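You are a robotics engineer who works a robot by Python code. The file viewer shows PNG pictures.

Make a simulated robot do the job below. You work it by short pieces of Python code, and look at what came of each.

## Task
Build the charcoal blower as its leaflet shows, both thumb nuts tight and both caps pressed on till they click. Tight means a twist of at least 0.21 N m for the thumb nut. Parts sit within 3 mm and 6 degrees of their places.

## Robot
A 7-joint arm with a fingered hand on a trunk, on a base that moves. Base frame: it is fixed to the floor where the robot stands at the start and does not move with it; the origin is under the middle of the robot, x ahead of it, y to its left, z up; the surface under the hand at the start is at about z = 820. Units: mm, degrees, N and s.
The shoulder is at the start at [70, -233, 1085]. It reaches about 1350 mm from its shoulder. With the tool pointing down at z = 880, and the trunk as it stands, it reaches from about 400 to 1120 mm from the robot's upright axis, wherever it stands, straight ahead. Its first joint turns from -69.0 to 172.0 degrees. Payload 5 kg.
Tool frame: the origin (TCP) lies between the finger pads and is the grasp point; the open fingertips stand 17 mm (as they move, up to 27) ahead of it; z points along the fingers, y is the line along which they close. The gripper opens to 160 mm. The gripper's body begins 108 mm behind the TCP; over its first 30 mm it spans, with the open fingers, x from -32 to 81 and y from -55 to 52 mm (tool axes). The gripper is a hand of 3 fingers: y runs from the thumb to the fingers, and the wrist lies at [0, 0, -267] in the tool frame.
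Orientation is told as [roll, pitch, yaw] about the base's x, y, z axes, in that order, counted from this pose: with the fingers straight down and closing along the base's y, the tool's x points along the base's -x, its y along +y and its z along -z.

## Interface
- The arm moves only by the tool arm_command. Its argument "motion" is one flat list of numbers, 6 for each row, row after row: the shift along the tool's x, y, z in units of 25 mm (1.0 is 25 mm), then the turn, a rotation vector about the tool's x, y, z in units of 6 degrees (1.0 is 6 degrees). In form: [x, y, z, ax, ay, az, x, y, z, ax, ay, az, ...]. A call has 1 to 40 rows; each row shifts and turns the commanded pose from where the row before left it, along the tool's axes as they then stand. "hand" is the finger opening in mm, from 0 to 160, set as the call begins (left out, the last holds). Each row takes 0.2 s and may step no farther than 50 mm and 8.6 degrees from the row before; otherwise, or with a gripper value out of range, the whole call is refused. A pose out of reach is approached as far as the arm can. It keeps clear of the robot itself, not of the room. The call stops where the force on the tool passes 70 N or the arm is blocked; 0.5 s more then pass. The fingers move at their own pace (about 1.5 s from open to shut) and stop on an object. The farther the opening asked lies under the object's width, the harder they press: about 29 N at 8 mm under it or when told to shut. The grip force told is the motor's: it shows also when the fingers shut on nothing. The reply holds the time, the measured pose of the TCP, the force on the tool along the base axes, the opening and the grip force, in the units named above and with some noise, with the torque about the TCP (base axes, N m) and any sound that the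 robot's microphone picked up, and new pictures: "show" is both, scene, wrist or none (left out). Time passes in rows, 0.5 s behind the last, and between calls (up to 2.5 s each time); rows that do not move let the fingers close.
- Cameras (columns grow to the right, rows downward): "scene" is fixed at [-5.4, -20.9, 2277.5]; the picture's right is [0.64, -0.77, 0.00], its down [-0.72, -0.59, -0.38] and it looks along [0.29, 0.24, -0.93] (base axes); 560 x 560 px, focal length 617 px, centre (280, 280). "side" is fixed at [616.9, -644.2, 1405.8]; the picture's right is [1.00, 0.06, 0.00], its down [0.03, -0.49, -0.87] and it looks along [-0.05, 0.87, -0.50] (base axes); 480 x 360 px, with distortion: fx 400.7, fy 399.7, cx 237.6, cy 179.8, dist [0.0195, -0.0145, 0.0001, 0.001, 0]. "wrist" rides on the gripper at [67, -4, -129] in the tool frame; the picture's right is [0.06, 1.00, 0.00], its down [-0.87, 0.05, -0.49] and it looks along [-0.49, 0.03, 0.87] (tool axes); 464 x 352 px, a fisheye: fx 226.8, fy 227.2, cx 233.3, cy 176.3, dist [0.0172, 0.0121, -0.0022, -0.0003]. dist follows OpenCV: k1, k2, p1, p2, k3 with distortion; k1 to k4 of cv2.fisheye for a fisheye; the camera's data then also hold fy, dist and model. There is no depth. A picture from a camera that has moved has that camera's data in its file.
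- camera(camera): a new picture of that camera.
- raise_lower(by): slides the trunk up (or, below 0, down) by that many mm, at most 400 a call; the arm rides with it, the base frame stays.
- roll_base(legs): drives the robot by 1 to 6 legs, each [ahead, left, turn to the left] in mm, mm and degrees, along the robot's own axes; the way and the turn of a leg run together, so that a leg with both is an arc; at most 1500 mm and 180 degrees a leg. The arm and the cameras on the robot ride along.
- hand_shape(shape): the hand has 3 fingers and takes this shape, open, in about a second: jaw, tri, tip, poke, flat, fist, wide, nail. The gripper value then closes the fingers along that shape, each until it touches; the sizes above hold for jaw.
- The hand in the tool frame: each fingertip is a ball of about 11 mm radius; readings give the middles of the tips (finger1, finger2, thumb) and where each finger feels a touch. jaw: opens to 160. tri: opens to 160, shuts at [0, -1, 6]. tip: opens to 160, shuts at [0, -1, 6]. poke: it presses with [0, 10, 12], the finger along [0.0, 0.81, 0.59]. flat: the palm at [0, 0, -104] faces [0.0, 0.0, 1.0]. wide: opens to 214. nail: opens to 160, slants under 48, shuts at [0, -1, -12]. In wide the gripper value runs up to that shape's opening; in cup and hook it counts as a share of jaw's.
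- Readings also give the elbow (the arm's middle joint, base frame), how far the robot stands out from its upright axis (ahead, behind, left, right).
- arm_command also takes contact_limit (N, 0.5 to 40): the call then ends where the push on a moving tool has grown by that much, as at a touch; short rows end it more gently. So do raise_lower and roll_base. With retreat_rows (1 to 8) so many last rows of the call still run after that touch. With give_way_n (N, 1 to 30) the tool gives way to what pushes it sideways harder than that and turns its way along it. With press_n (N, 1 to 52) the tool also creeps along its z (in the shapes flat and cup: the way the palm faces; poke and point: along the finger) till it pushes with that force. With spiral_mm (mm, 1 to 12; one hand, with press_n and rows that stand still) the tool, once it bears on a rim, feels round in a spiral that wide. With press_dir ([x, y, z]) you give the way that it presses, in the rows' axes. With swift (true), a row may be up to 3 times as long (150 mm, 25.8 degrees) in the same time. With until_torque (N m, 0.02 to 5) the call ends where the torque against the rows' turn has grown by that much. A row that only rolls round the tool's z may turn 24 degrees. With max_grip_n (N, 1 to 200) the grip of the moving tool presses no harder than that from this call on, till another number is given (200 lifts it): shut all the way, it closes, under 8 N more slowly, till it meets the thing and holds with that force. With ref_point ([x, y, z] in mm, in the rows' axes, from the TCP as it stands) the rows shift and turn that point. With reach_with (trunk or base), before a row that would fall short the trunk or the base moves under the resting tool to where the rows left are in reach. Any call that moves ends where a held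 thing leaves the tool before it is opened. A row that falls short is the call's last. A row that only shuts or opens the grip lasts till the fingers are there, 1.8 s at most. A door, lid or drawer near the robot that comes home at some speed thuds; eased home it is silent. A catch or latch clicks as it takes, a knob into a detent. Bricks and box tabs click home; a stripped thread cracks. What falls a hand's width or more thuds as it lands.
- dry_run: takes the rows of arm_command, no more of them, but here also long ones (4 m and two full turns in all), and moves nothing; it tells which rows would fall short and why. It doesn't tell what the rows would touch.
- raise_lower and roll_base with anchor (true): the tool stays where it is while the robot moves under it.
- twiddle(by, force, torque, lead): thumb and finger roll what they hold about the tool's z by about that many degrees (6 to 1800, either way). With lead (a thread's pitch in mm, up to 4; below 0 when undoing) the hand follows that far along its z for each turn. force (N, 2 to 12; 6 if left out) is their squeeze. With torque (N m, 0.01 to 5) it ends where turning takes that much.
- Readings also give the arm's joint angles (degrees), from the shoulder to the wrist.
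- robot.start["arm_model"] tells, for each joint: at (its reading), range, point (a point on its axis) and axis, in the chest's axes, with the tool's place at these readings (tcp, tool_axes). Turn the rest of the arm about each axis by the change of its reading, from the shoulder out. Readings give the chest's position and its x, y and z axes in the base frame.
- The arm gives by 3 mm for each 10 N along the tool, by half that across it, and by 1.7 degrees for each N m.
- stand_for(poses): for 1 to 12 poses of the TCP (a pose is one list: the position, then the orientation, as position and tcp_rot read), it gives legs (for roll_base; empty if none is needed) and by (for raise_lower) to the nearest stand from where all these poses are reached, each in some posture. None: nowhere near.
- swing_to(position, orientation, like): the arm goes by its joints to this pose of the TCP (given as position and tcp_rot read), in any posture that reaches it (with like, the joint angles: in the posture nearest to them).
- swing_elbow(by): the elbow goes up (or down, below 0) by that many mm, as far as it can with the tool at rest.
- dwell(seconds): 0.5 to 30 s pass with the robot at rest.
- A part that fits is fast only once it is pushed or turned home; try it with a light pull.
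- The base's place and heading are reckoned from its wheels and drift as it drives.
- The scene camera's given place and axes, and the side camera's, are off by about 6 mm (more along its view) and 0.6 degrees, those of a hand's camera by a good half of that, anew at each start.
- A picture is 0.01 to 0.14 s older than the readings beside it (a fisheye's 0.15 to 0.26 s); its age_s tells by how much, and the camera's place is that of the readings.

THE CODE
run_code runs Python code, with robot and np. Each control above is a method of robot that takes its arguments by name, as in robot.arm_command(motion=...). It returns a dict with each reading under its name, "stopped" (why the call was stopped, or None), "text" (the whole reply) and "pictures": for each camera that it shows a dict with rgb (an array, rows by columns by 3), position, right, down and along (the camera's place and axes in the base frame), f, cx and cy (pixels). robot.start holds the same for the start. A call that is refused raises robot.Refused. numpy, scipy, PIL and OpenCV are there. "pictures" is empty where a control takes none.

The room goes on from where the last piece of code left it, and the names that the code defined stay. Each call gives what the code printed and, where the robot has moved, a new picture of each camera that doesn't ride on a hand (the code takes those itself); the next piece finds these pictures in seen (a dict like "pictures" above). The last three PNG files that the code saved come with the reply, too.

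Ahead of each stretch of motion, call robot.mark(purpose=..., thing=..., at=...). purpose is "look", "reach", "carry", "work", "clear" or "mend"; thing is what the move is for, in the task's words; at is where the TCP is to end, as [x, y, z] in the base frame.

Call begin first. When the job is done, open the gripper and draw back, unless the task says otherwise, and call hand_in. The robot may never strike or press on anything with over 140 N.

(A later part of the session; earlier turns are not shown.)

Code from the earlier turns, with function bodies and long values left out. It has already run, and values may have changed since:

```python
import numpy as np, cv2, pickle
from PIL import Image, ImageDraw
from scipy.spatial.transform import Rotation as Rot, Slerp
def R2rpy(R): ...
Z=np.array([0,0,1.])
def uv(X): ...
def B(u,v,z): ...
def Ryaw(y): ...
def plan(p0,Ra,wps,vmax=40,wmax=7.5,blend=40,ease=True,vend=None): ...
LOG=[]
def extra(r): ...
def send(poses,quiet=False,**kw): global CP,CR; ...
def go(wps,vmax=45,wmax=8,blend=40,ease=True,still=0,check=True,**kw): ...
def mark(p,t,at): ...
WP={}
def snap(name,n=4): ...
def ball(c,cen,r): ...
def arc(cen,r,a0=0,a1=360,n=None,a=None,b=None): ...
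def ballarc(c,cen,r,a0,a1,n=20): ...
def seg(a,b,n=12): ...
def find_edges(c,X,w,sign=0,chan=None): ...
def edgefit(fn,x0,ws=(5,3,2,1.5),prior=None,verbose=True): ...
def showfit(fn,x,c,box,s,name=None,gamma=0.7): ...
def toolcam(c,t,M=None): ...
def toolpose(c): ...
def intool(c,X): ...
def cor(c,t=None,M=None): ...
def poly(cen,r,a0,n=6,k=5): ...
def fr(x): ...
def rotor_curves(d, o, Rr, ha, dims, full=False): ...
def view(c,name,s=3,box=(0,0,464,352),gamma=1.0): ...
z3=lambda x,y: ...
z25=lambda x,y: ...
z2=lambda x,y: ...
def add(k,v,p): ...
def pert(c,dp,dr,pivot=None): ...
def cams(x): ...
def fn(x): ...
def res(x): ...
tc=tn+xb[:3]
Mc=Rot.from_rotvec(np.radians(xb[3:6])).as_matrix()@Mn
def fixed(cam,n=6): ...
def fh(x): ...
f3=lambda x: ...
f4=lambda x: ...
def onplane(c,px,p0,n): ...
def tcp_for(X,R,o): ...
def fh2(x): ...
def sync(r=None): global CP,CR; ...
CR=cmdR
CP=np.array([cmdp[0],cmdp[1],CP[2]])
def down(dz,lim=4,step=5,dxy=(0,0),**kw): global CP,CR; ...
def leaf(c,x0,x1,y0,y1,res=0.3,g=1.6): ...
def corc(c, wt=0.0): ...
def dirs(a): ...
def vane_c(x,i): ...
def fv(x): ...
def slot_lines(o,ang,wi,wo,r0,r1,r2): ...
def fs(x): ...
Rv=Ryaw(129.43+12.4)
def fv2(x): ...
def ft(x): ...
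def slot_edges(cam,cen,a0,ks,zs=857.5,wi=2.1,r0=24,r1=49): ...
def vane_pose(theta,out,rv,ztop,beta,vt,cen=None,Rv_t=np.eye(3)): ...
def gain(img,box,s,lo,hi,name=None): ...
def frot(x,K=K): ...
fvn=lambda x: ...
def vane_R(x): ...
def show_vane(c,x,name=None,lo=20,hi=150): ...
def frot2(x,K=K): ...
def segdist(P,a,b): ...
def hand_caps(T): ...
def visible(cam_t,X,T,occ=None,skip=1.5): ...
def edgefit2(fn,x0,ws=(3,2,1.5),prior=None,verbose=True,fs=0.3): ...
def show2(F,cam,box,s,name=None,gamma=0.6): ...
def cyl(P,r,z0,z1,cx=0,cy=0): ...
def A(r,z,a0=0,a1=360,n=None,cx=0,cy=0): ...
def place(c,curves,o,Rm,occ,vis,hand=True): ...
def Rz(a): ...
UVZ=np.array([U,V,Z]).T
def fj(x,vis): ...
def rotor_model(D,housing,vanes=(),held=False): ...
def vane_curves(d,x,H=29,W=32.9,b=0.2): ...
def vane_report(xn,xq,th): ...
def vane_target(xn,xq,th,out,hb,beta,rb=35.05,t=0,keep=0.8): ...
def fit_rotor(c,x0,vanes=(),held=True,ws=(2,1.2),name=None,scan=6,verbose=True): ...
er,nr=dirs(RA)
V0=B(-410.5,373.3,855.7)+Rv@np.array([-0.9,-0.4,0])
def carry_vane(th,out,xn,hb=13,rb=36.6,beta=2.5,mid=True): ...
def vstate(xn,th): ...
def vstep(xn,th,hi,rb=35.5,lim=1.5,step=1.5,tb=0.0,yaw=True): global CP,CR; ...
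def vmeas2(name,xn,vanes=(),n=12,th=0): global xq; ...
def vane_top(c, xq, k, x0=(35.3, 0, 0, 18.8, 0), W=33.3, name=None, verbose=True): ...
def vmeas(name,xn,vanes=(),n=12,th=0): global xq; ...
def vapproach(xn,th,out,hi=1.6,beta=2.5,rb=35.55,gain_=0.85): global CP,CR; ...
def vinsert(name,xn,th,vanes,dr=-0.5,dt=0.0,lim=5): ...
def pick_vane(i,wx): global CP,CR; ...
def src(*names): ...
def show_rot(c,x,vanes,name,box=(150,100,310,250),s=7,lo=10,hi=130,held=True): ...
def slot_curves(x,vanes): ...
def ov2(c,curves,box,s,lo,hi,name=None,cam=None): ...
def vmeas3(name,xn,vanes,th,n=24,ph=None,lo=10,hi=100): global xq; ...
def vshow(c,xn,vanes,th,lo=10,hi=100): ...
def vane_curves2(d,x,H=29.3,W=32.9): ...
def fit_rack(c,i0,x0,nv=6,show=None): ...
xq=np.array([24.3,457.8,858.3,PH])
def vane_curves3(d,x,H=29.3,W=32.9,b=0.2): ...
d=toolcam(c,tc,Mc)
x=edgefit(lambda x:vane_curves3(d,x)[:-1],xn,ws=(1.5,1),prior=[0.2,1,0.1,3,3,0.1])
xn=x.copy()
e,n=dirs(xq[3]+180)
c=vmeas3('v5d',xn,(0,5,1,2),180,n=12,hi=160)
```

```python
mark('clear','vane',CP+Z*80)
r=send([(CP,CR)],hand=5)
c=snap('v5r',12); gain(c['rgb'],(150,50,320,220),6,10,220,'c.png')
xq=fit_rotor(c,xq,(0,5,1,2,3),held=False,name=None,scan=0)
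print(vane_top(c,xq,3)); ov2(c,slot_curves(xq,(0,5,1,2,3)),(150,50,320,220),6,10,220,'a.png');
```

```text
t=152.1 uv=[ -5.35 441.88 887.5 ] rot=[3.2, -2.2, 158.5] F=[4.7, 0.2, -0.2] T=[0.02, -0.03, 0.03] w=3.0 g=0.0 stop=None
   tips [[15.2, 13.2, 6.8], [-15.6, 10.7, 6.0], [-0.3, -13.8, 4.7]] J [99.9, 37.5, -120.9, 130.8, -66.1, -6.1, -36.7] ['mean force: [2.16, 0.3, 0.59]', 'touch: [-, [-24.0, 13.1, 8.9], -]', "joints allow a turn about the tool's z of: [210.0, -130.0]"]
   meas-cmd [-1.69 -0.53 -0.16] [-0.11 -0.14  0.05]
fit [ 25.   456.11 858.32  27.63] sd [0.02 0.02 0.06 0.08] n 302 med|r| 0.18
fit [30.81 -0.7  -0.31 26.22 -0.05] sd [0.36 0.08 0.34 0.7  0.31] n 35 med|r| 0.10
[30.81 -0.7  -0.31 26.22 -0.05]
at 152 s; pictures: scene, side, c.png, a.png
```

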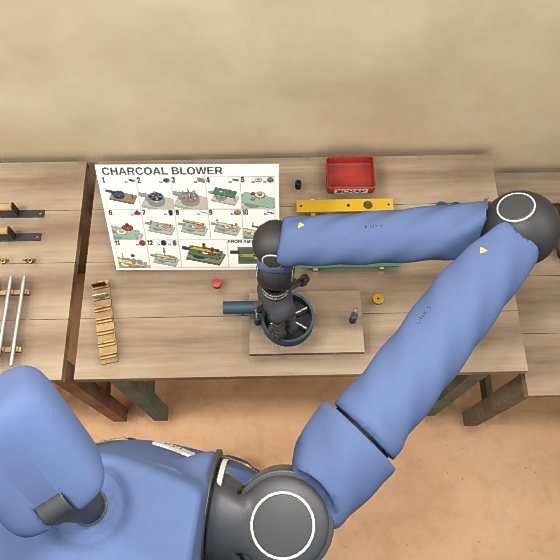

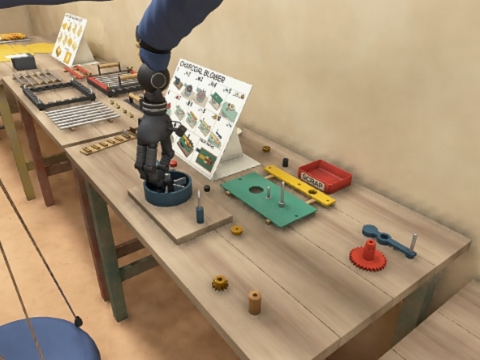

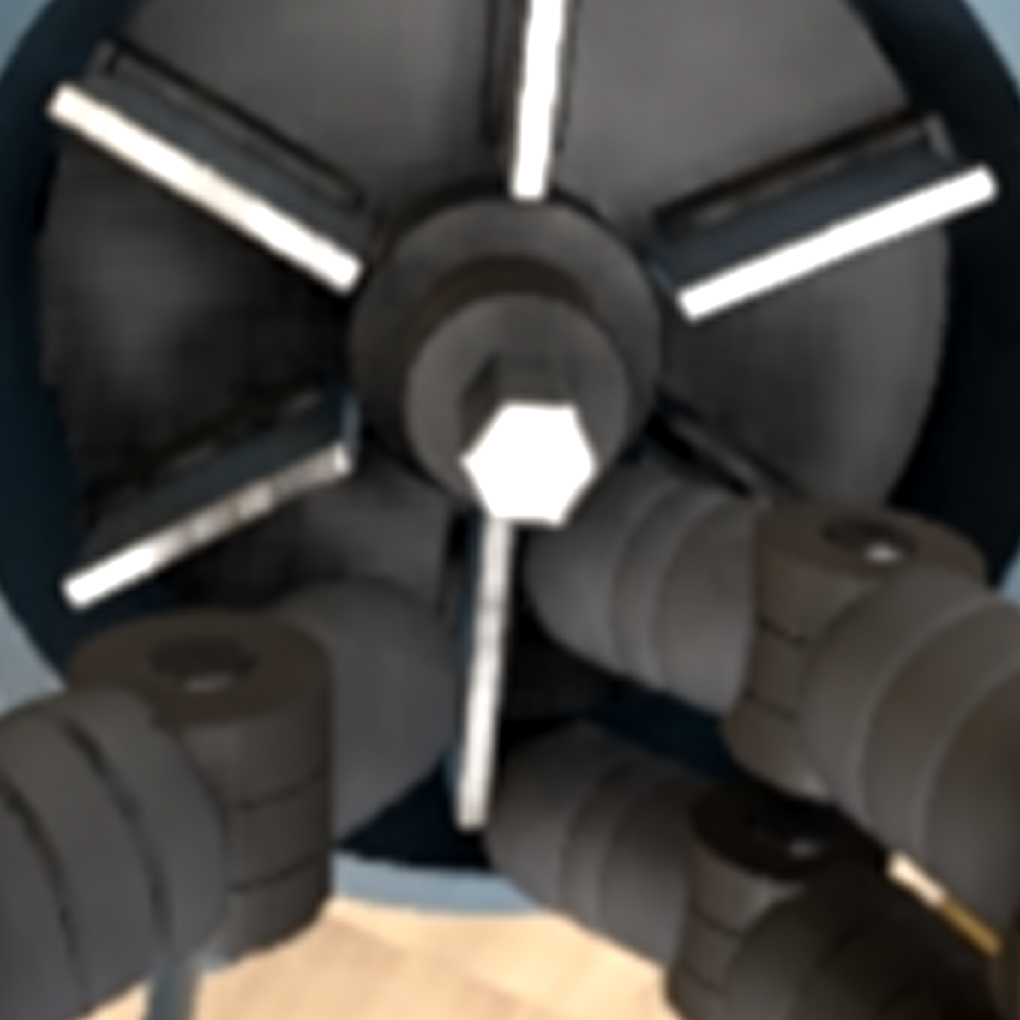

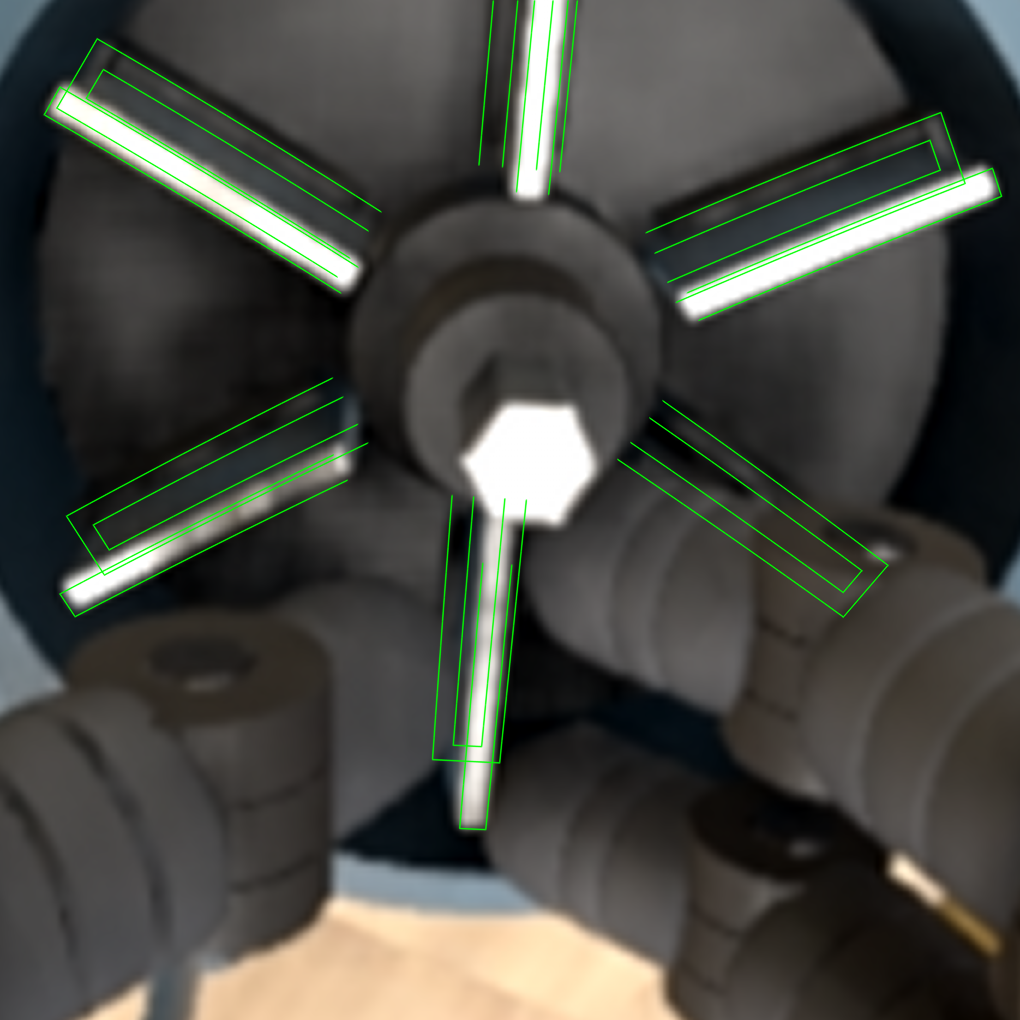

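```python
PH=27.6
def pick_last(i,wx):
    global CP,CR
    Vi=V0+nr*30*i+er*0.9; want=np.array([wx,-0.3,3.5])
    ph=Vi-Rv@(want+[0,0,17])+Rv@np.array([-0.8,-1.3,0])
    ymid=R2rpy(CR)[2]%360*0.4+141.8*0.6
    mark('reach','vane',ph-Z*17)
    r=go([(np.array([CP[0],CP[1],975]),CR),(B(-200,430,975),Ryaw(ymid)),(ph+Z*55,Rv),(ph,Rv)],vmax=45,blend=45,still=2,hand=8,quiet=True)
    c=snap(f'p{i}a',8); d_=toolcam(c,tc,Mc); z0=CP[2]-854.85
    def f(x):
        a=np.radians(x[2]); e=np.array([np.cos(a),np.sin(a),0]); n=np.array([np.sin(a),-np.cos(a),0]); o=np.array([x[0],x[1],z0]); w,t=16.9,1.6
        return [(d_,seg(o-e*w*.8+n*t,o+e*w*.8+n*t)),(d_,seg(o-e*w*.8-n*t,o+e*w*.8-n*t)),(d_,seg(o-e*w-n*t*.4,o-e*w+n*t*.4,4)),(d_,seg(o+e*w-n*t*.4,o+e*w+n*t*.4,4))]
    x=edgefit(f,[wx,-0.3,0],ws=(4,3,2,1.5),prior=[5,5,3]); showfit(f,x,d_,(120,95,290,200),6,'c.png',1.0)
    d=np.array([x[0]-wx,x[1]+0.3,z0-3.7]); print('offset',d)
    assert np.abs(d[:2]).max()<4
    sh=CR@np.array([d[0]*0.85,d[1]*0.85,0])
    r=down(d[2],lim=2.5,step=4,dxy=tuple(uv(sh)[:2]),quiet=True)
    assert not r['stopped'],r['text']
    r=send([(CP,CR)],hand=0,max_grip_n=8)
    c=snap(f'p{i}b',8); d_=toolcam(c,tc,Mc)
    x=edgefit(lambda x:vane_curves(d_,x)[:6],[wx,1.4,3.5,0,3.5,0],ws=(3,1.5,1),prior=[3,2,1,3,0.1,0.1]); show_vane(c,x,'b.png',20,255)
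    return x
xn=pick_last(5,-1.8); print(xn)
```

```text
fit [-1.59 -2.35  0.37] sd [0.08 0.06 0.36] n 35 med|r| 0.10
offset [ 0.21 -2.05 17.65]
t=158.5 uv=[-443.26  521.18  857.1 ] rot=[0.0, 0.3, 142.1] F=[0.3, -0.1, -0.3] T=[0.0, 0.01, 0.01] w=0.4 g=7.8 stop=None
   tips [[15.0, 9.2, 7.4], [-15.4, 10.0, 6.4], [-0.2, -12.0, 4.6]] J [93.9, -9.7, -112.5, 98.4, -66.8, 0.3, -1.8] ['mean force: [-0.03, 0.01, 0.12]', 'touch: [[14.8, 0.2, 6.2], [-14.4, 1.4, 5.5], [-0.3, -1.8, 4.6]]', "joints allow a turn about the tool's z of: [180.0, -180.0]"]
   meas-cmd [-0.89 -1.92 -1.45] [-0.18 -0.24  0.27]
fit [-1.75  0.52  2.07 -1.28  3.5  -0.02] sd [0.31 0.05 0.62 0.28 0.1  0.1 ] n 44 med|r| 0.14
[-1.75  0.52  2.07 -1.28  3.5  -0.02]
at 159 s; pictures: scene, side, c.png, b.png
```

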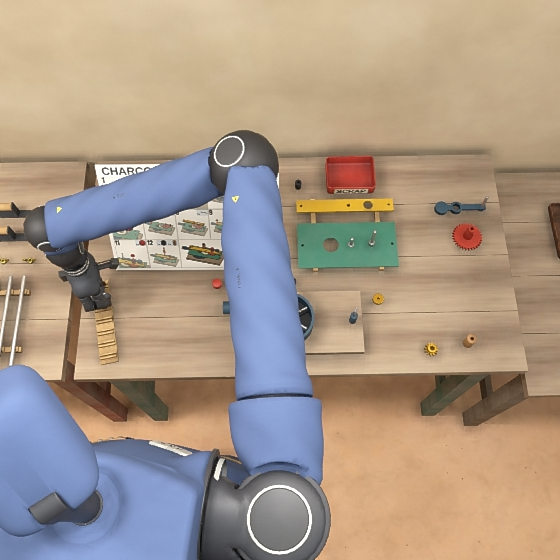

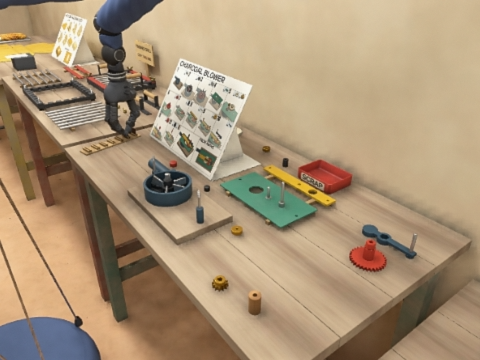

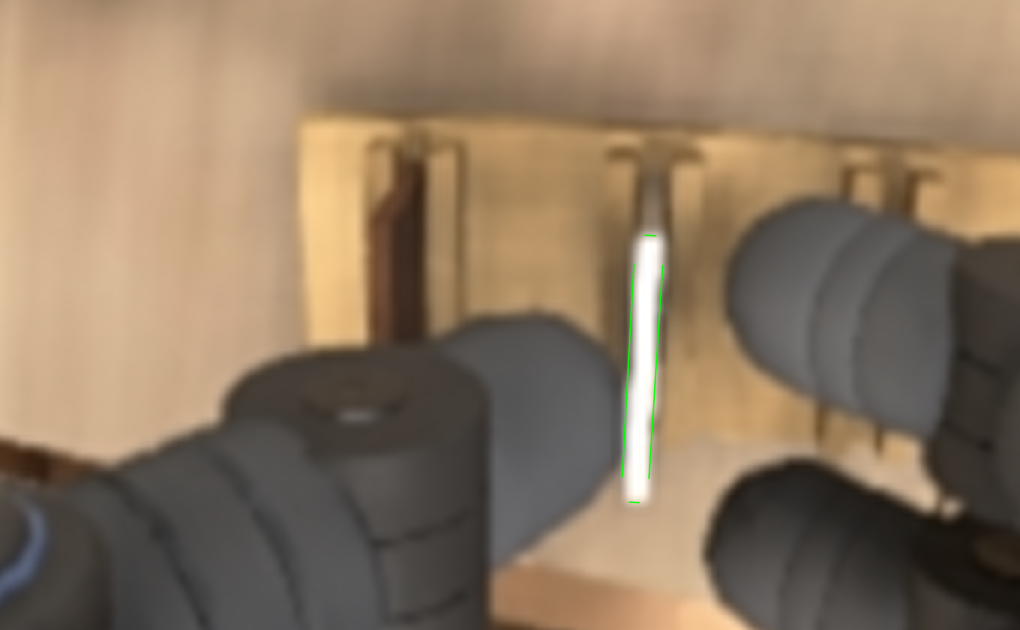

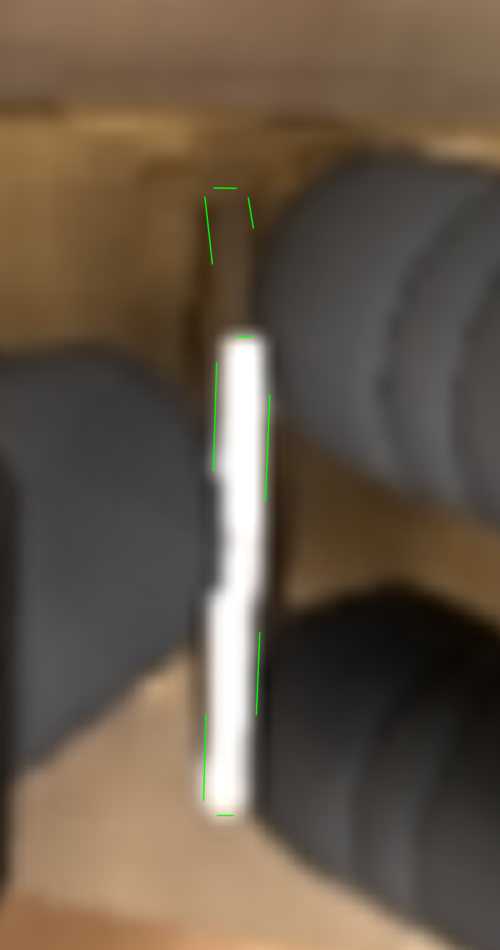

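```python
xn=np.array([-2.0,1.3,2.6,0.3,4.0,0.2])
xq=np.array([24.8,457.0,858.4,PH])
r=carry_vane(PH+240,False,xn,rb=36.0,beta=2.0)
VN=(0,5,1,2,3)
c=vmeas3('v6a',xn,VN,240,hi=160)
d=toolcam(c,tc,Mc)
x=edgefit(lambda x:vane_curves3(d,x),xn,ws=(2,1.5,1),prior=[0.7,1,0.3,3,3,1])
box=(212,112,252,202); dd=corc(c)
Image.fromarray(np.hstack([ov2(c,[CP+k[1]@CR.T for k in vane_curves3(dd,x)],box,10,10,150),ov2(c,[CP+k[1]@CR.T for k in vane_curves3(dd,x)],box,10,10,255),gain(c['rgb'],box,10,10,150)])).save('b.png')
vane_report(x,xq,xq[3]+240); show_rot(c,xq,VN,'a.png',box=(140,40,330,200),s=6,hi=200)
```

```text
t=163.3 uv=[ 21.05 422.5  901.8 ] rot=[3.3, -2.1, -142.7] F=[0.1, 0.1, -0.6] T=[0.0, -0.01, 0.0] w=0.5 g=8.5 stop=None
   tips [[15.2, 9.3, 5.4], [-15.4, 10.0, 6.4], [0.1, -12.2, 4.0]] J [105.2, 36.6, -126.1, 134.9, -65.8, -7.6, -92.0] ['mean force: [0.15, 0.06, -0.09]', 'touch: [[14.6, -0.1, 4.9], [-15.2, 1.0, 4.8], [-0.5, -1.8, 5.1]]', "joints allow a turn about the tool's z of: [260.0, -80.0]"]
   meas-cmd [-1.33 -1.69 -1.52] [-0.02 -0.15 -0.03]
fit [ 25.14 457.38 858.37  27.4 ] sd [0.03 0.02 0.07 0.08] n 309 med|r| 0.12
 top+x r=18.93 t=0.16 h=41.9; top-x r=51.81 t=0.27 h=43.1; bot+x r=19.96 t=-0.25 h=12.5; bot-x r=52.84 t=-0.13 h=13.6;
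 f1 R=20.3 h=38.6; nail1 R=13.4 h=26.7; f2 R=49.2 h=39.8; nail2 R=56.2 h=28.4;
fit [-3.25  0.76  2.65 -1.59  2.14  0.51] sd [0.21 0.05 0.3  0.29 0.37 0.45] n 47 med|r| 0.18
 top+x r=20.19 t=-0.91 h=42.0; top-x r=53.05 t=0.29 h=43.0; bot+x r=21.07 t=-0.37 h=12.5; bot-x r=53.93 t=0.83 h=13.5;
 f1 R=20.3 h=38.6; nail1 R=13.4 h=26.7; f2 R=49.2 h=39.8; nail2 R=56.2 h=28.4;
at 163 s; pictures: scene, side, b.png, a.png
```

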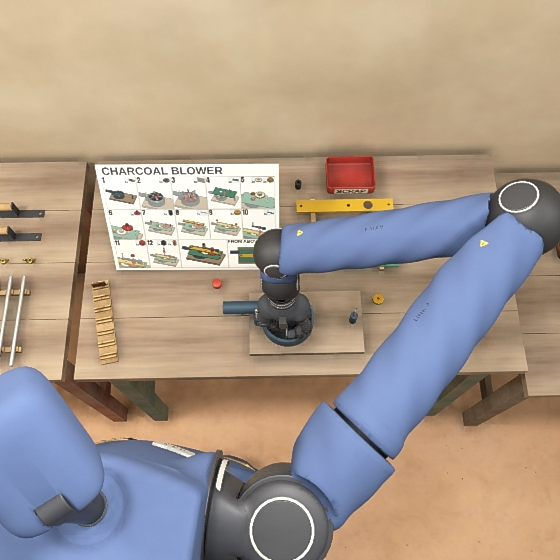

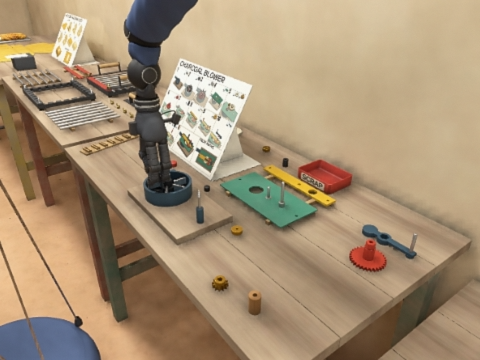

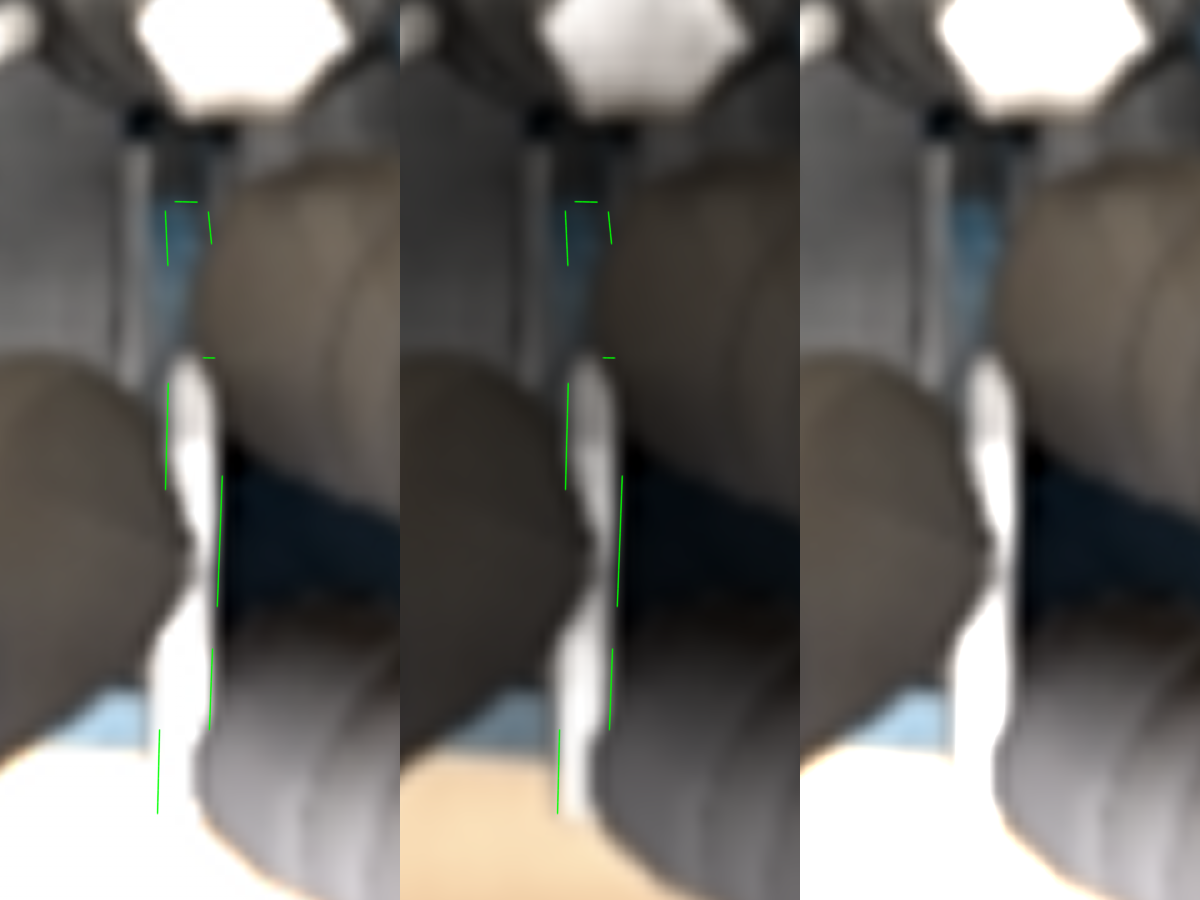

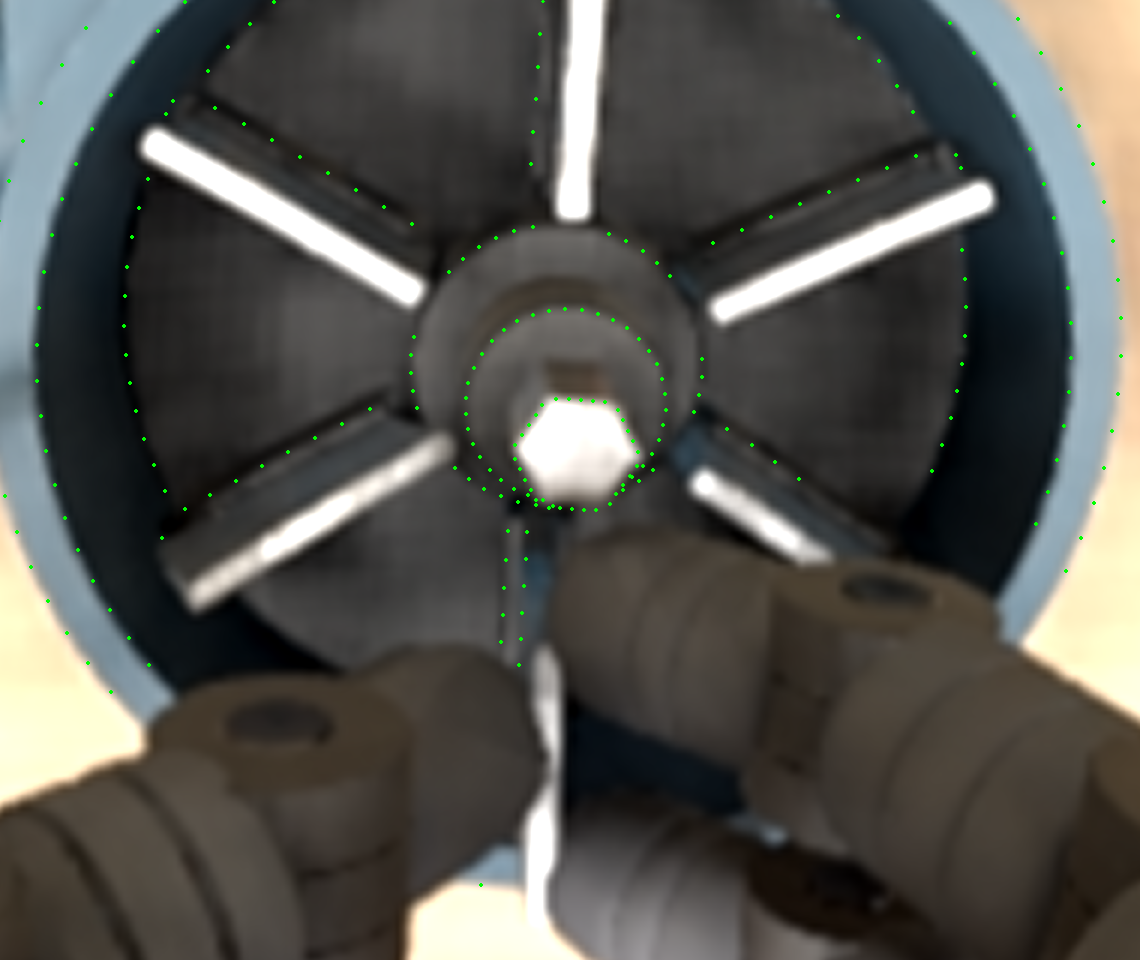

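```python
c=snap('v6a',30)
ov2(c,slot_curves(xq,VN),(150,50,320,180),7,10,200,'a.png'); gain(c['rgb'],(155,95,225,155),16,5,140,'b.png')
for k in VN: print(k,vane_top(c,xq,k,W=33.8,verbose=False))
s_=robot.camera(camera='side')['pictures']['side']; gain(s_['rgb'],(135,155,200,215),14,0,200,'c.png');
```

```text
0 [35.06  0.78  0.24 18.6  -0.  ]
5 [34.19  0.32  0.38 20.    0.  ]
1 [35.54  0.33  0.13 17.74 -0.  ]
2 [35.26 -0.45  0.63 19.37 -0.  ]
3 [37.7   1.65  3.97 16.59  0.01]
at 163 s; pictures: a.png, b.png, c.png
```

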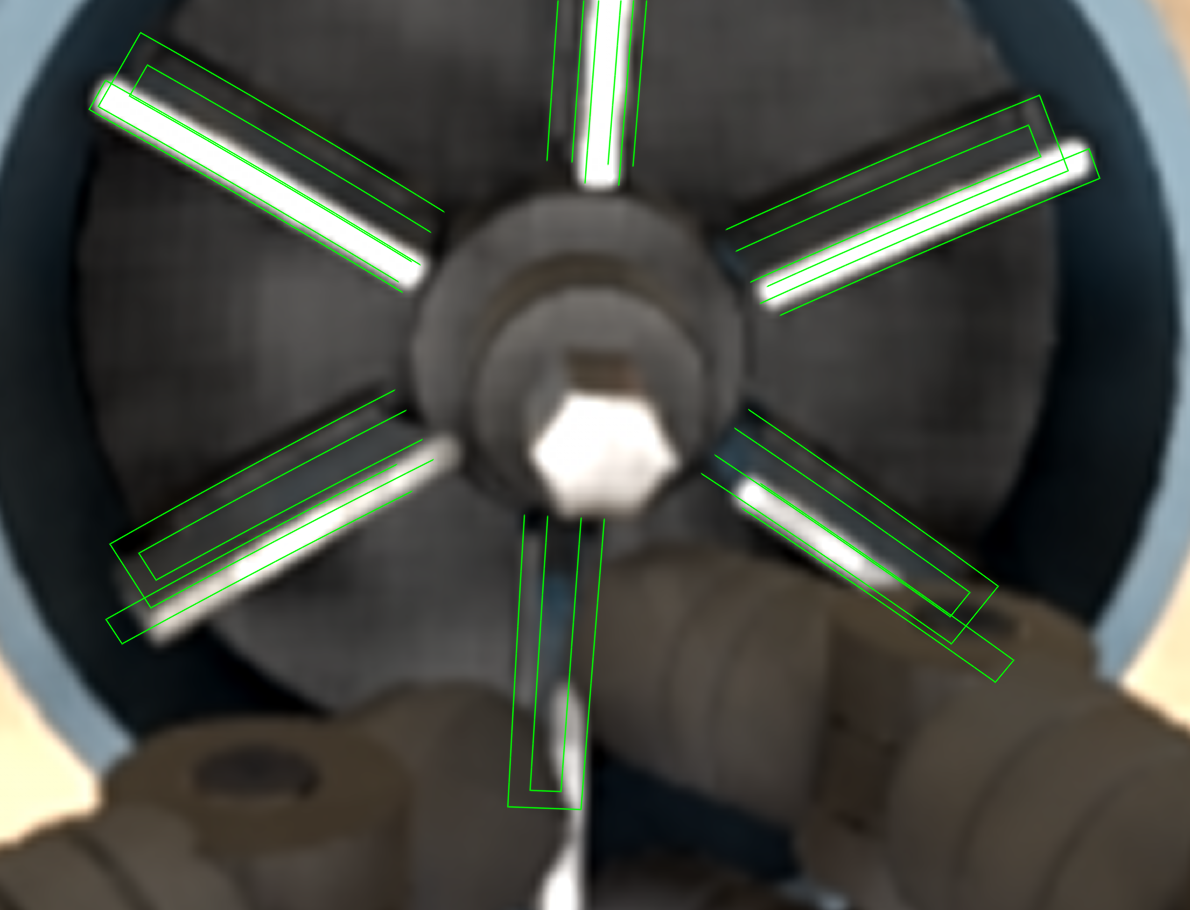

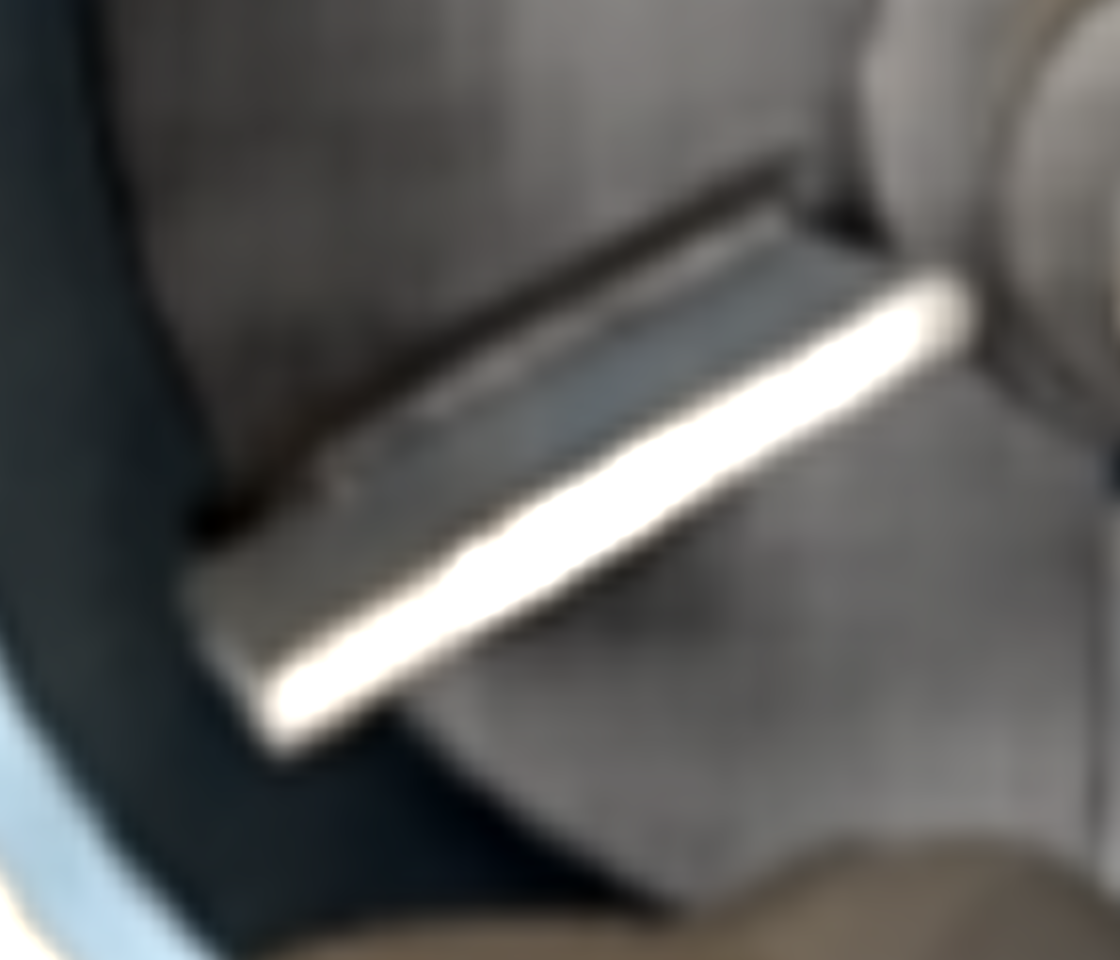

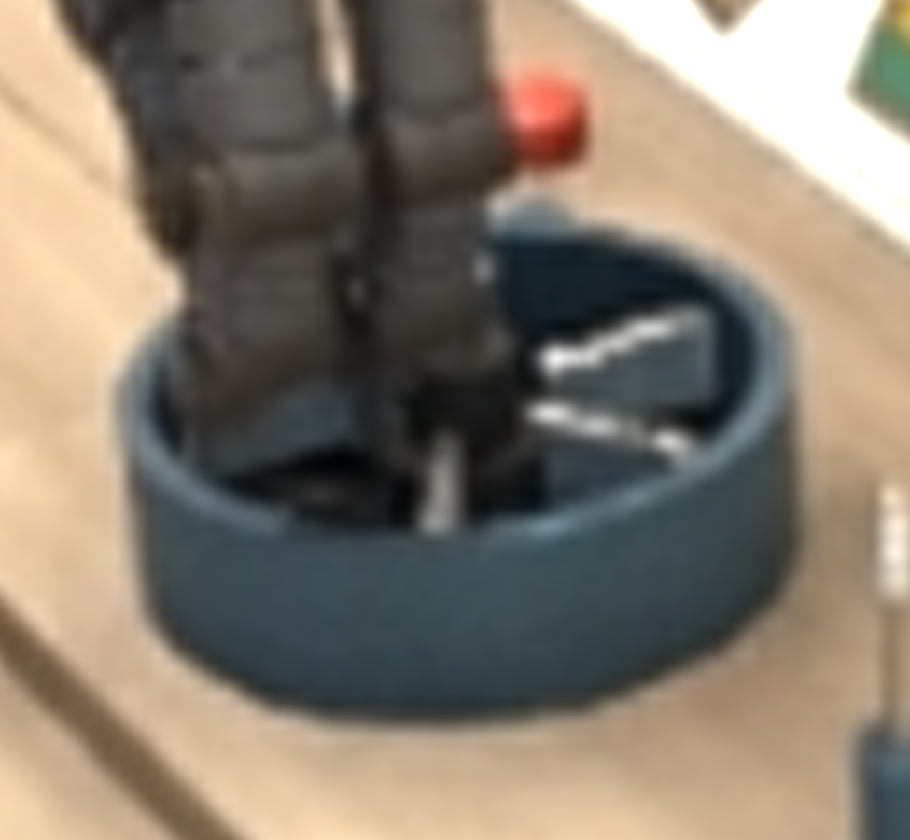

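```python
def tilted_vane(x,k,W=33.6,H=29.5):
    # x: r,t,yaw,h of the top edge's centre, pitch (outer end up), lean
    Q=Rz(x[2])@Rot.from_euler('y',-x[4],degrees=True).as_matrix()@Rot.from_euler('x',x[5],degrees=True).as_matrix(); o=np.array([x[0],x[1],x[3]]); w=W/2
    return (lambda L:[(l@Q.T+o)@Rz(60*k).T for l in L]),w
xq5=fit_rotor(WP['v5r'],[25,456.1,858.3,27.6],VN,held=False,scan=0,verbose=False)
obs=[(WP['v6a'],xq.copy(),0),(WP['v5r'],xq5,1)]
def f(x,vis):
    T,w=tilted_vane(x,3); out=[]
    for i,(c_,q,m) in enumerate(obs):
        L=[seg([-w+(2 if m==0 else 9),s*1.6,0],[w-2,s*1.6,0],14) for s in (1,-1)]+[seg([w,-.7,0],[w,.7,0],5)]
        if m==0: L+=[seg([-w,-.7,0],[-w,.7,0],5),seg([-16.5,-1.5,-6],[-16.5,-1.5,-17],6),seg([16.5,-1.5,-6],[16.5,-1.5,-22],6)]
        d=corc(c_); out+=[(d,l@(UVZ@Rz(q[3])).T+B(*q[:3])) for l in T(L)]
    return out
xt=edgefit(lambda x:f(x,None),[31,0,0,26,13,0],ws=(3,2,1.2),prior=[3,1,2,3,6,2])
T,w=tilted_vane(xt,3,33)
box_=[np.array([[-w,s*1.5,0],[w,s*1.5,0],[w,s*1.5,-29.5],[-w,s*1.5,-29.5],[-w,s*1.5,0]]) for s in (1,-1)]
print(T(box_)[0]@Rz(180))
ims=[]
for (c_,q,m),bx in zip(obs,[(160,100,235,160),(195,130,270,190)]):
    ims.append(ov2(c_,[l@(UVZ@Rz(q[3])).T+B(*q[:3]) for l in T(box_)],bx,10,5,180))
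Image.fromarray(np.hstack(ims)).save('a.png')
for l in LOG:
    if l.get('grip',l.get('grip force',0)) and uv(l['position'])[0]<-380: print(round(l['time'],1) if 'time' in l else '',uv(l['position']),uv(l['cmd'][0]) if 'cmd' in l else '')
print(LOG[-1].keys())
```

```text
fit [29.14 -0.56 -1.73 23.98 22.39 -1.04] sd [0.15 0.06 0.29 0.27 0.59 0.97] n 89 med|r| 0.12
[[13.94  1.4  17.67]
 [44.44  0.48 30.24]
 [55.65 -0.39  2.97]
 [25.16  0.53 -9.6 ]
 [13.94  1.4  17.67]]
dict_keys(['stopped', 'text', 't', 'position', 'tcp_rot', 'contact_force', 'mean force', 'torque', 'grip_width', 'grasp_force', 'shape', 'fingertips', 'touch', 'joint angles', 'elbow', "joints allow a turn about the tool's z of", 'trunk travel left (down, up)', 'robot x, y, heading', 'stands out', 'chest position', 'chest axes', 'cmd'])
at 163 s; pictures: a.png
```

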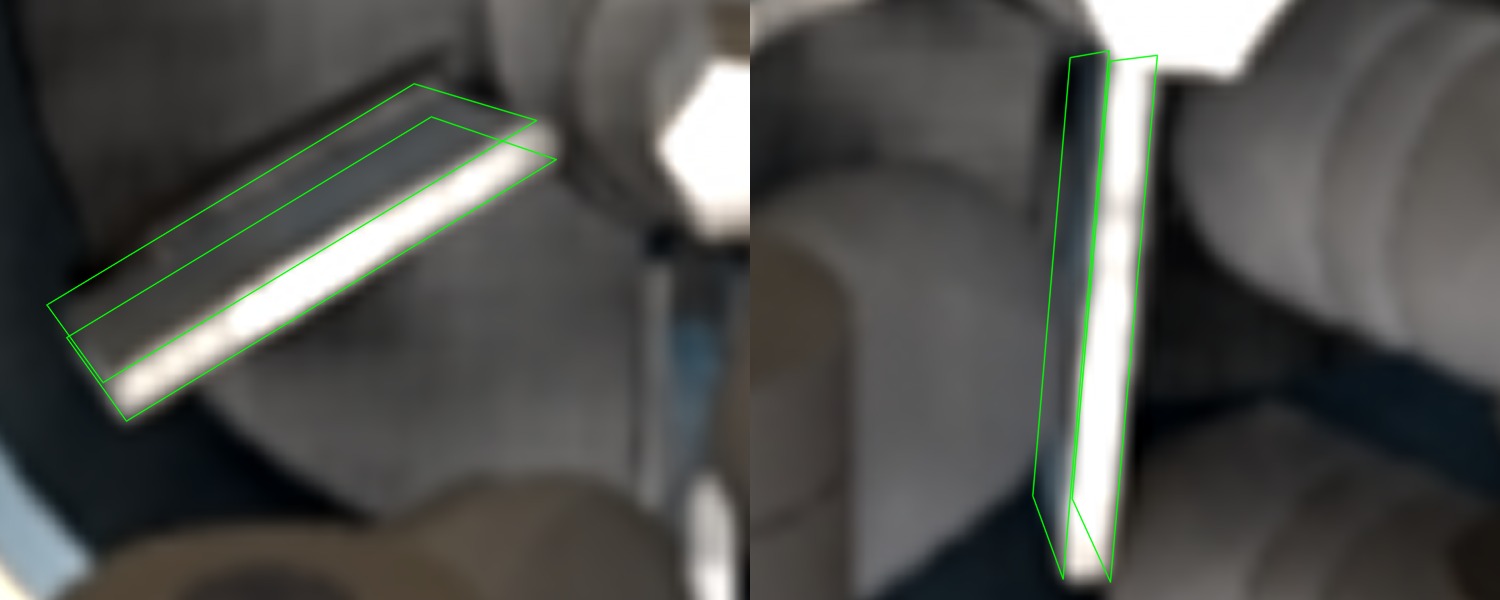

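```python
for l in LOG:
    if l['grasp_force']>5 and uv(l['position'])[0]<-380: print(round(l['t'],1),uv(l['position']),uv(l['cmd'][0]) if 'cmd' in l else '')
for nm in ['p1b','p2b','p3b','p4b','p5b']: print(nm,toolpose(WP[nm])[0][2],WP[nm]['tp'][2],WP[nm]['cp'][2])
c=WP['v6a']; d=toolcam(c,tc,Mc)
def vane_curves4(d,x,H=29.5,W=33,b=0.2):
    e,n,dn=vane_R(x).T; o=np.array(x[:3]); w,t=W/2,1.5
    return [(d,seg(o+e*15-n*(t+b),o+e*9-n*(t+b),8)),(d,seg(o+e*11+n*(t+b),o+e*0+n*(t+b),8)),(d,seg(o-e*10.5-n*(t+b),o-e*6-n*(t+b),8)),(d,seg(o-e*8+n*t,o-e*1+n*t,6)),
         (d,seg(o+e*(w+b)-n*1.0,o+e*(w+b)-n*0.2,4)),(d,seg(o-e*(w+b)-n*.6,o-e*(w+b)+n*.4,4)),
         (d,seg(o+e*w+dn*H*.55-n*t,o+e*w+dn*H*.93-n*t,8)),(d,seg(o+e*w+dn*H*.88+n*t,o+e*w+dn*H*.97+n*t,4)),(d,seg(o+e*w+dn*H-n*.8,o+e*w+dn*H+n*.8,4))]
x=edgefit(lambda x:vane_curves4(d,x),[-2,0.6,1.6,-0.5,3.2,0],ws=(1.5,1),prior=[0.7,1,0.05,3,3,1])
box=(214,122,246,202); dd=corc(c)
Image.fromarray(np.hstack([ov2(c,[CP+k[1]@CR.T for k in vane_curves4(dd,x)],box,13,20,110),gain(c['rgb'],box,13,20,110),ov2(c,[CP+k[1]@CR.T for k in vane_curves4(dd,x)],box,13,60,255),gain(c['rgb'],box,13,60,255)])).save('b.png')
vane_report(x,xq,xq[3]+240)
```

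```text
41.2 [-411.29  372.54  857.2 ] [-410.5  373.3  858.2]
65.2 [-411.05  372.99  877.7 ] [-410.66  374.18  878.31]
66.6 [-411.51  373.38  857.6 ] [-410.66  374.18  858.31]
69.6 [-411.04  370.65  859.4 ] [-412.9   372.57  859.4 ]
87.7 [-418.64  400.6   858.7 ] [-418.62  402.19  859.44]
105.0 [-427.17  429.75  858.5 ] [-427.27  431.72  858.94]
121.9 [-434.99  460.39  857.3 ] [-433.75  461.38  858.21]
141.9 [-437.54  492.4   856.3 ] [-436.68  491.95  856.57]
158.5 [-443.26  521.18  857.1 ] [-442.36  523.1   858.55]
p1b 859.6785126454761 858.7 859.4412493799235
p2b 858.7705888126234 858.5 858.9440414591913
p3b 857.4820778208841 857.3 858.2093326012913
p4b 855.7168758520604 856.3 856.5686182331173
p5b 855.8554697997071 857.1 858.5500000000001
fit [-2.76  0.69  1.61 -1.22  4.91  0.18] sd [0.08 0.04 0.05 0.28 0.27 0.27] n 59 med|r| 0.12
 top+x r=19.66 t=-0.93 h=42.9; top-x r=52.52 t=0.05 h=44.1; bot+x r=20.74 t=-1.81 h=13.4; bot-x r=53.60 t=-0.83 h=14.6;
 f1 R=20.3 h=38.6; nail1 R=13.4 h=26.7; f2 R=49.2 h=39.8; nail2 R=56.2 h=28.4;
at 163 s; pictures: b.png
```

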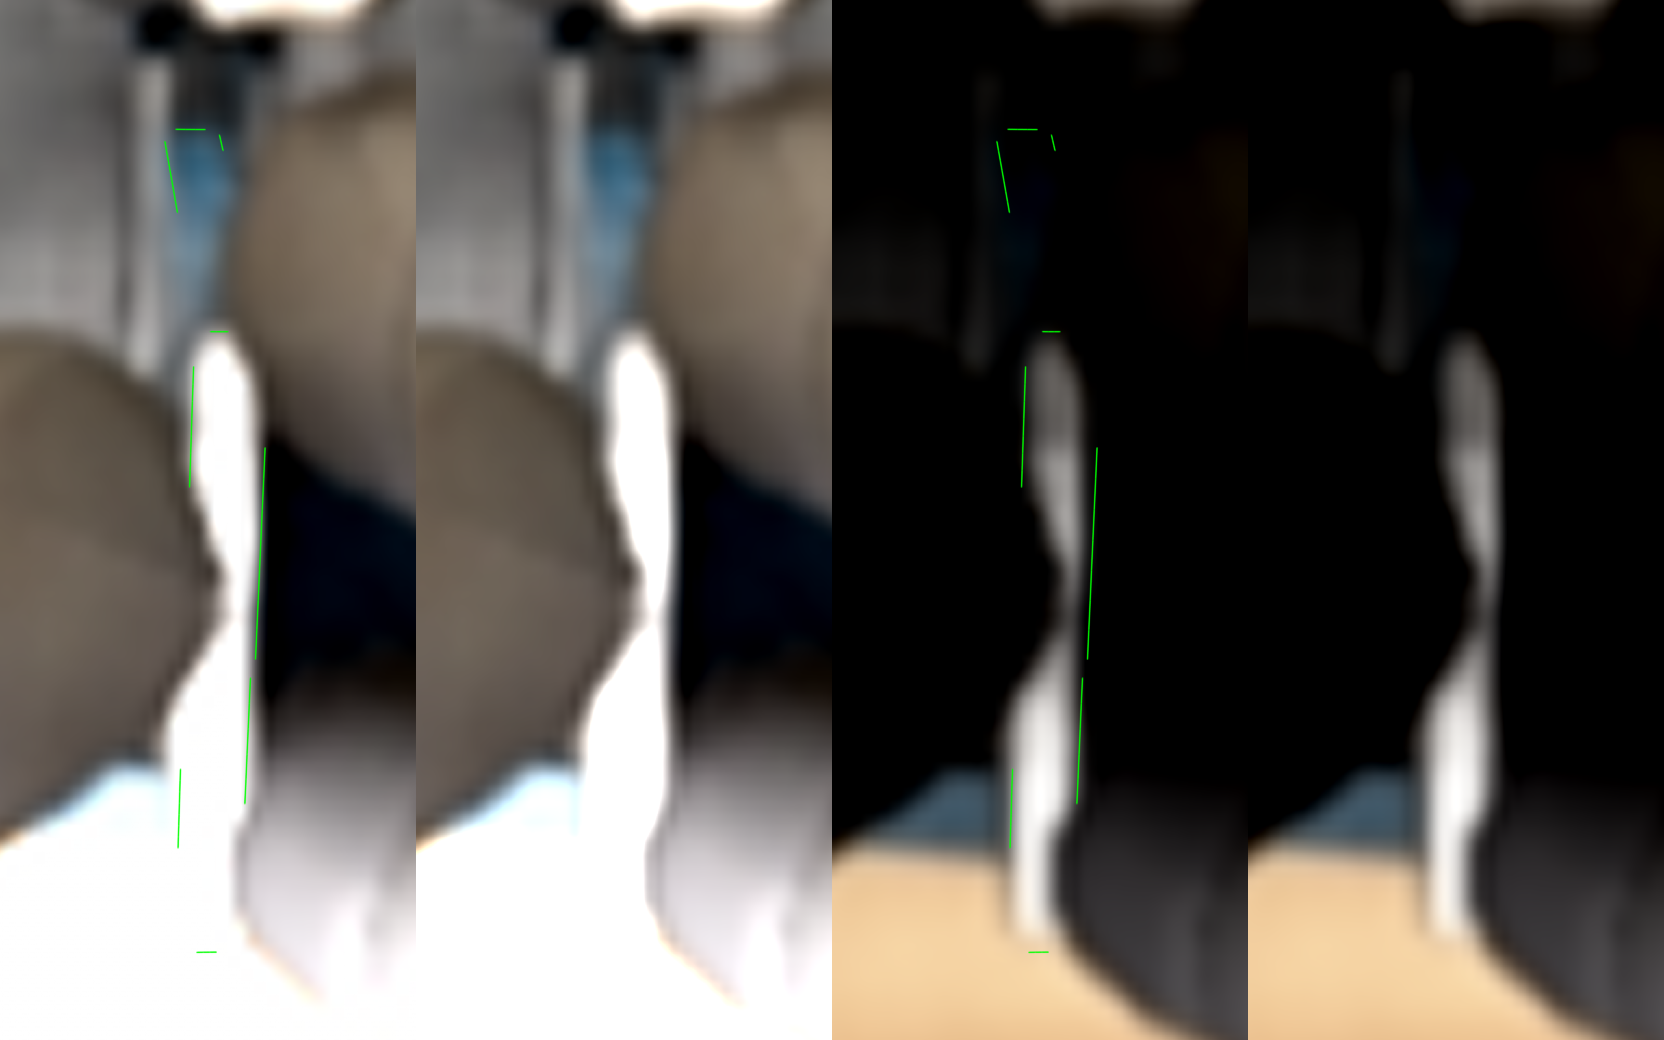

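```python
def vane_curves5(d,x):
    L=vane_curves4(d,x); return L[:4]+L[6:]
x=edgefit(lambda x:vane_curves5(d,x),[-2.7,0.6,2.7,-0.8,4.2,0.3],ws=(1.2,1),prior=[0.05,1,0.05,3,1,1]); x[4]=4.3; x[3]=-0.8
Image.fromarray(np.hstack([ov2(c,[CP+k[1]@CR.T for k in vane_curves4(dd,x)],box,13,20,110),ov2(c,[CP+k[1]@CR.T for k in vane_curves4(dd,x)],box,13,60,255)])).save('c.png')
xn=x.copy(); vane_report(xn,xq,xq[3]+240)
def vapproach(xn,th,out,hi=1.6,beta=2.5,rb=35.55,gain_=0.85,rmid=36.0,lim=2.5):
    global CP,CR
    S=vstate(xn,th); t0=S[:,1].mean()*(1-gain_); hb=hi+16.45*np.sin(np.radians(beta))
    w=[vane_target(xn,xq,xq[3]+th,out,h,beta,rb=rb_,t=t0) for h,rb_ in ((10.5,rmid+0.1),(6,rmid),(hb,rb))]
    ps=plan(CP,CR,w,vmax=2.6,wmax=2,ease=False,blend=1); r=send(ps+[ps[-1]]*2,contact_limit=lim)
    if r['stopped']:
        c=robot.camera(camera='wrist')['pictures']['wrist']; p,R=toolpose(c); CP[2]=(p[2]+r['position'][2])/2
    return r
r=vapproach(xn,240,False,hi=1.4,beta=2.0,rb=35.3,rmid=35.8)
c=vmeas3('v6b',xn,VN,240,hi=130)
```

```text
fit [-2.7   0.68  2.7  -1.15  4.94 -0.86] sd [0.05 0.04 0.05 0.28 0.26 0.29] n 52 med|r| 0.11
 top+x r=19.66 t=-0.77 h=41.5; top-x r=52.50 t=-0.01 h=43.3; bot+x r=21.26 t=-1.32 h=12.1; bot-x r=54.10 t=-0.56 h=13.8;
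 f1 R=20.3 h=38.6; nail1 R=13.4 h=26.7; f2 R=49.2 h=39.8; nail2 R=56.2 h=28.4;
t=164.9 uv=[ 23.  424.4 892.5] rot=[3.8, -1.2, -143.6] F=[-0.1, -1.3, -0.1] T=[0.0, -0.02, -0.01] w=1.0 g=7.9 stop=None
   tips [[15.2, 9.3, 5.4], [-15.4, 10.0, 6.4], [0.1, -12.2, 4.0]] J [104.2, 36.2, -126.5, 134.5, -65.8, -9.6, -90.9] ['mean force: [-0.34, -0.68, 0.62]', 'touch: [[16.0, 1.0, 5.4], [-15.0, 0.3, 4.8], [-0.6, -2.8, 5.4]]', "joints allow a turn about the tool's z of: [260.0, -80.0]"]
   meas-cmd [-0.2  -1.54  0.07] [-0.33 -0.13  0.38]
fit [ 25.85 457.39 858.18  27.29] sd [0.02 0.02 0.06 0.08] n 303 med|r| 0.17
 top+x r=17.87 t=-0.38 h=31.1; top-x r=50.75 t=-0.31 h=32.2; bot+x r=18.90 t=-0.82 h=1.6; bot-x r=51.78 t=-0.75 h=2.7;
 f1 R=19.0 h=28.2; nail1 R=12.0 h=16.4; f2 R=47.5 h=28.8; nail2 R=54.3 h=17.3;
at 165 s; pictures: scene, side, c.png, a.png, b.png
```

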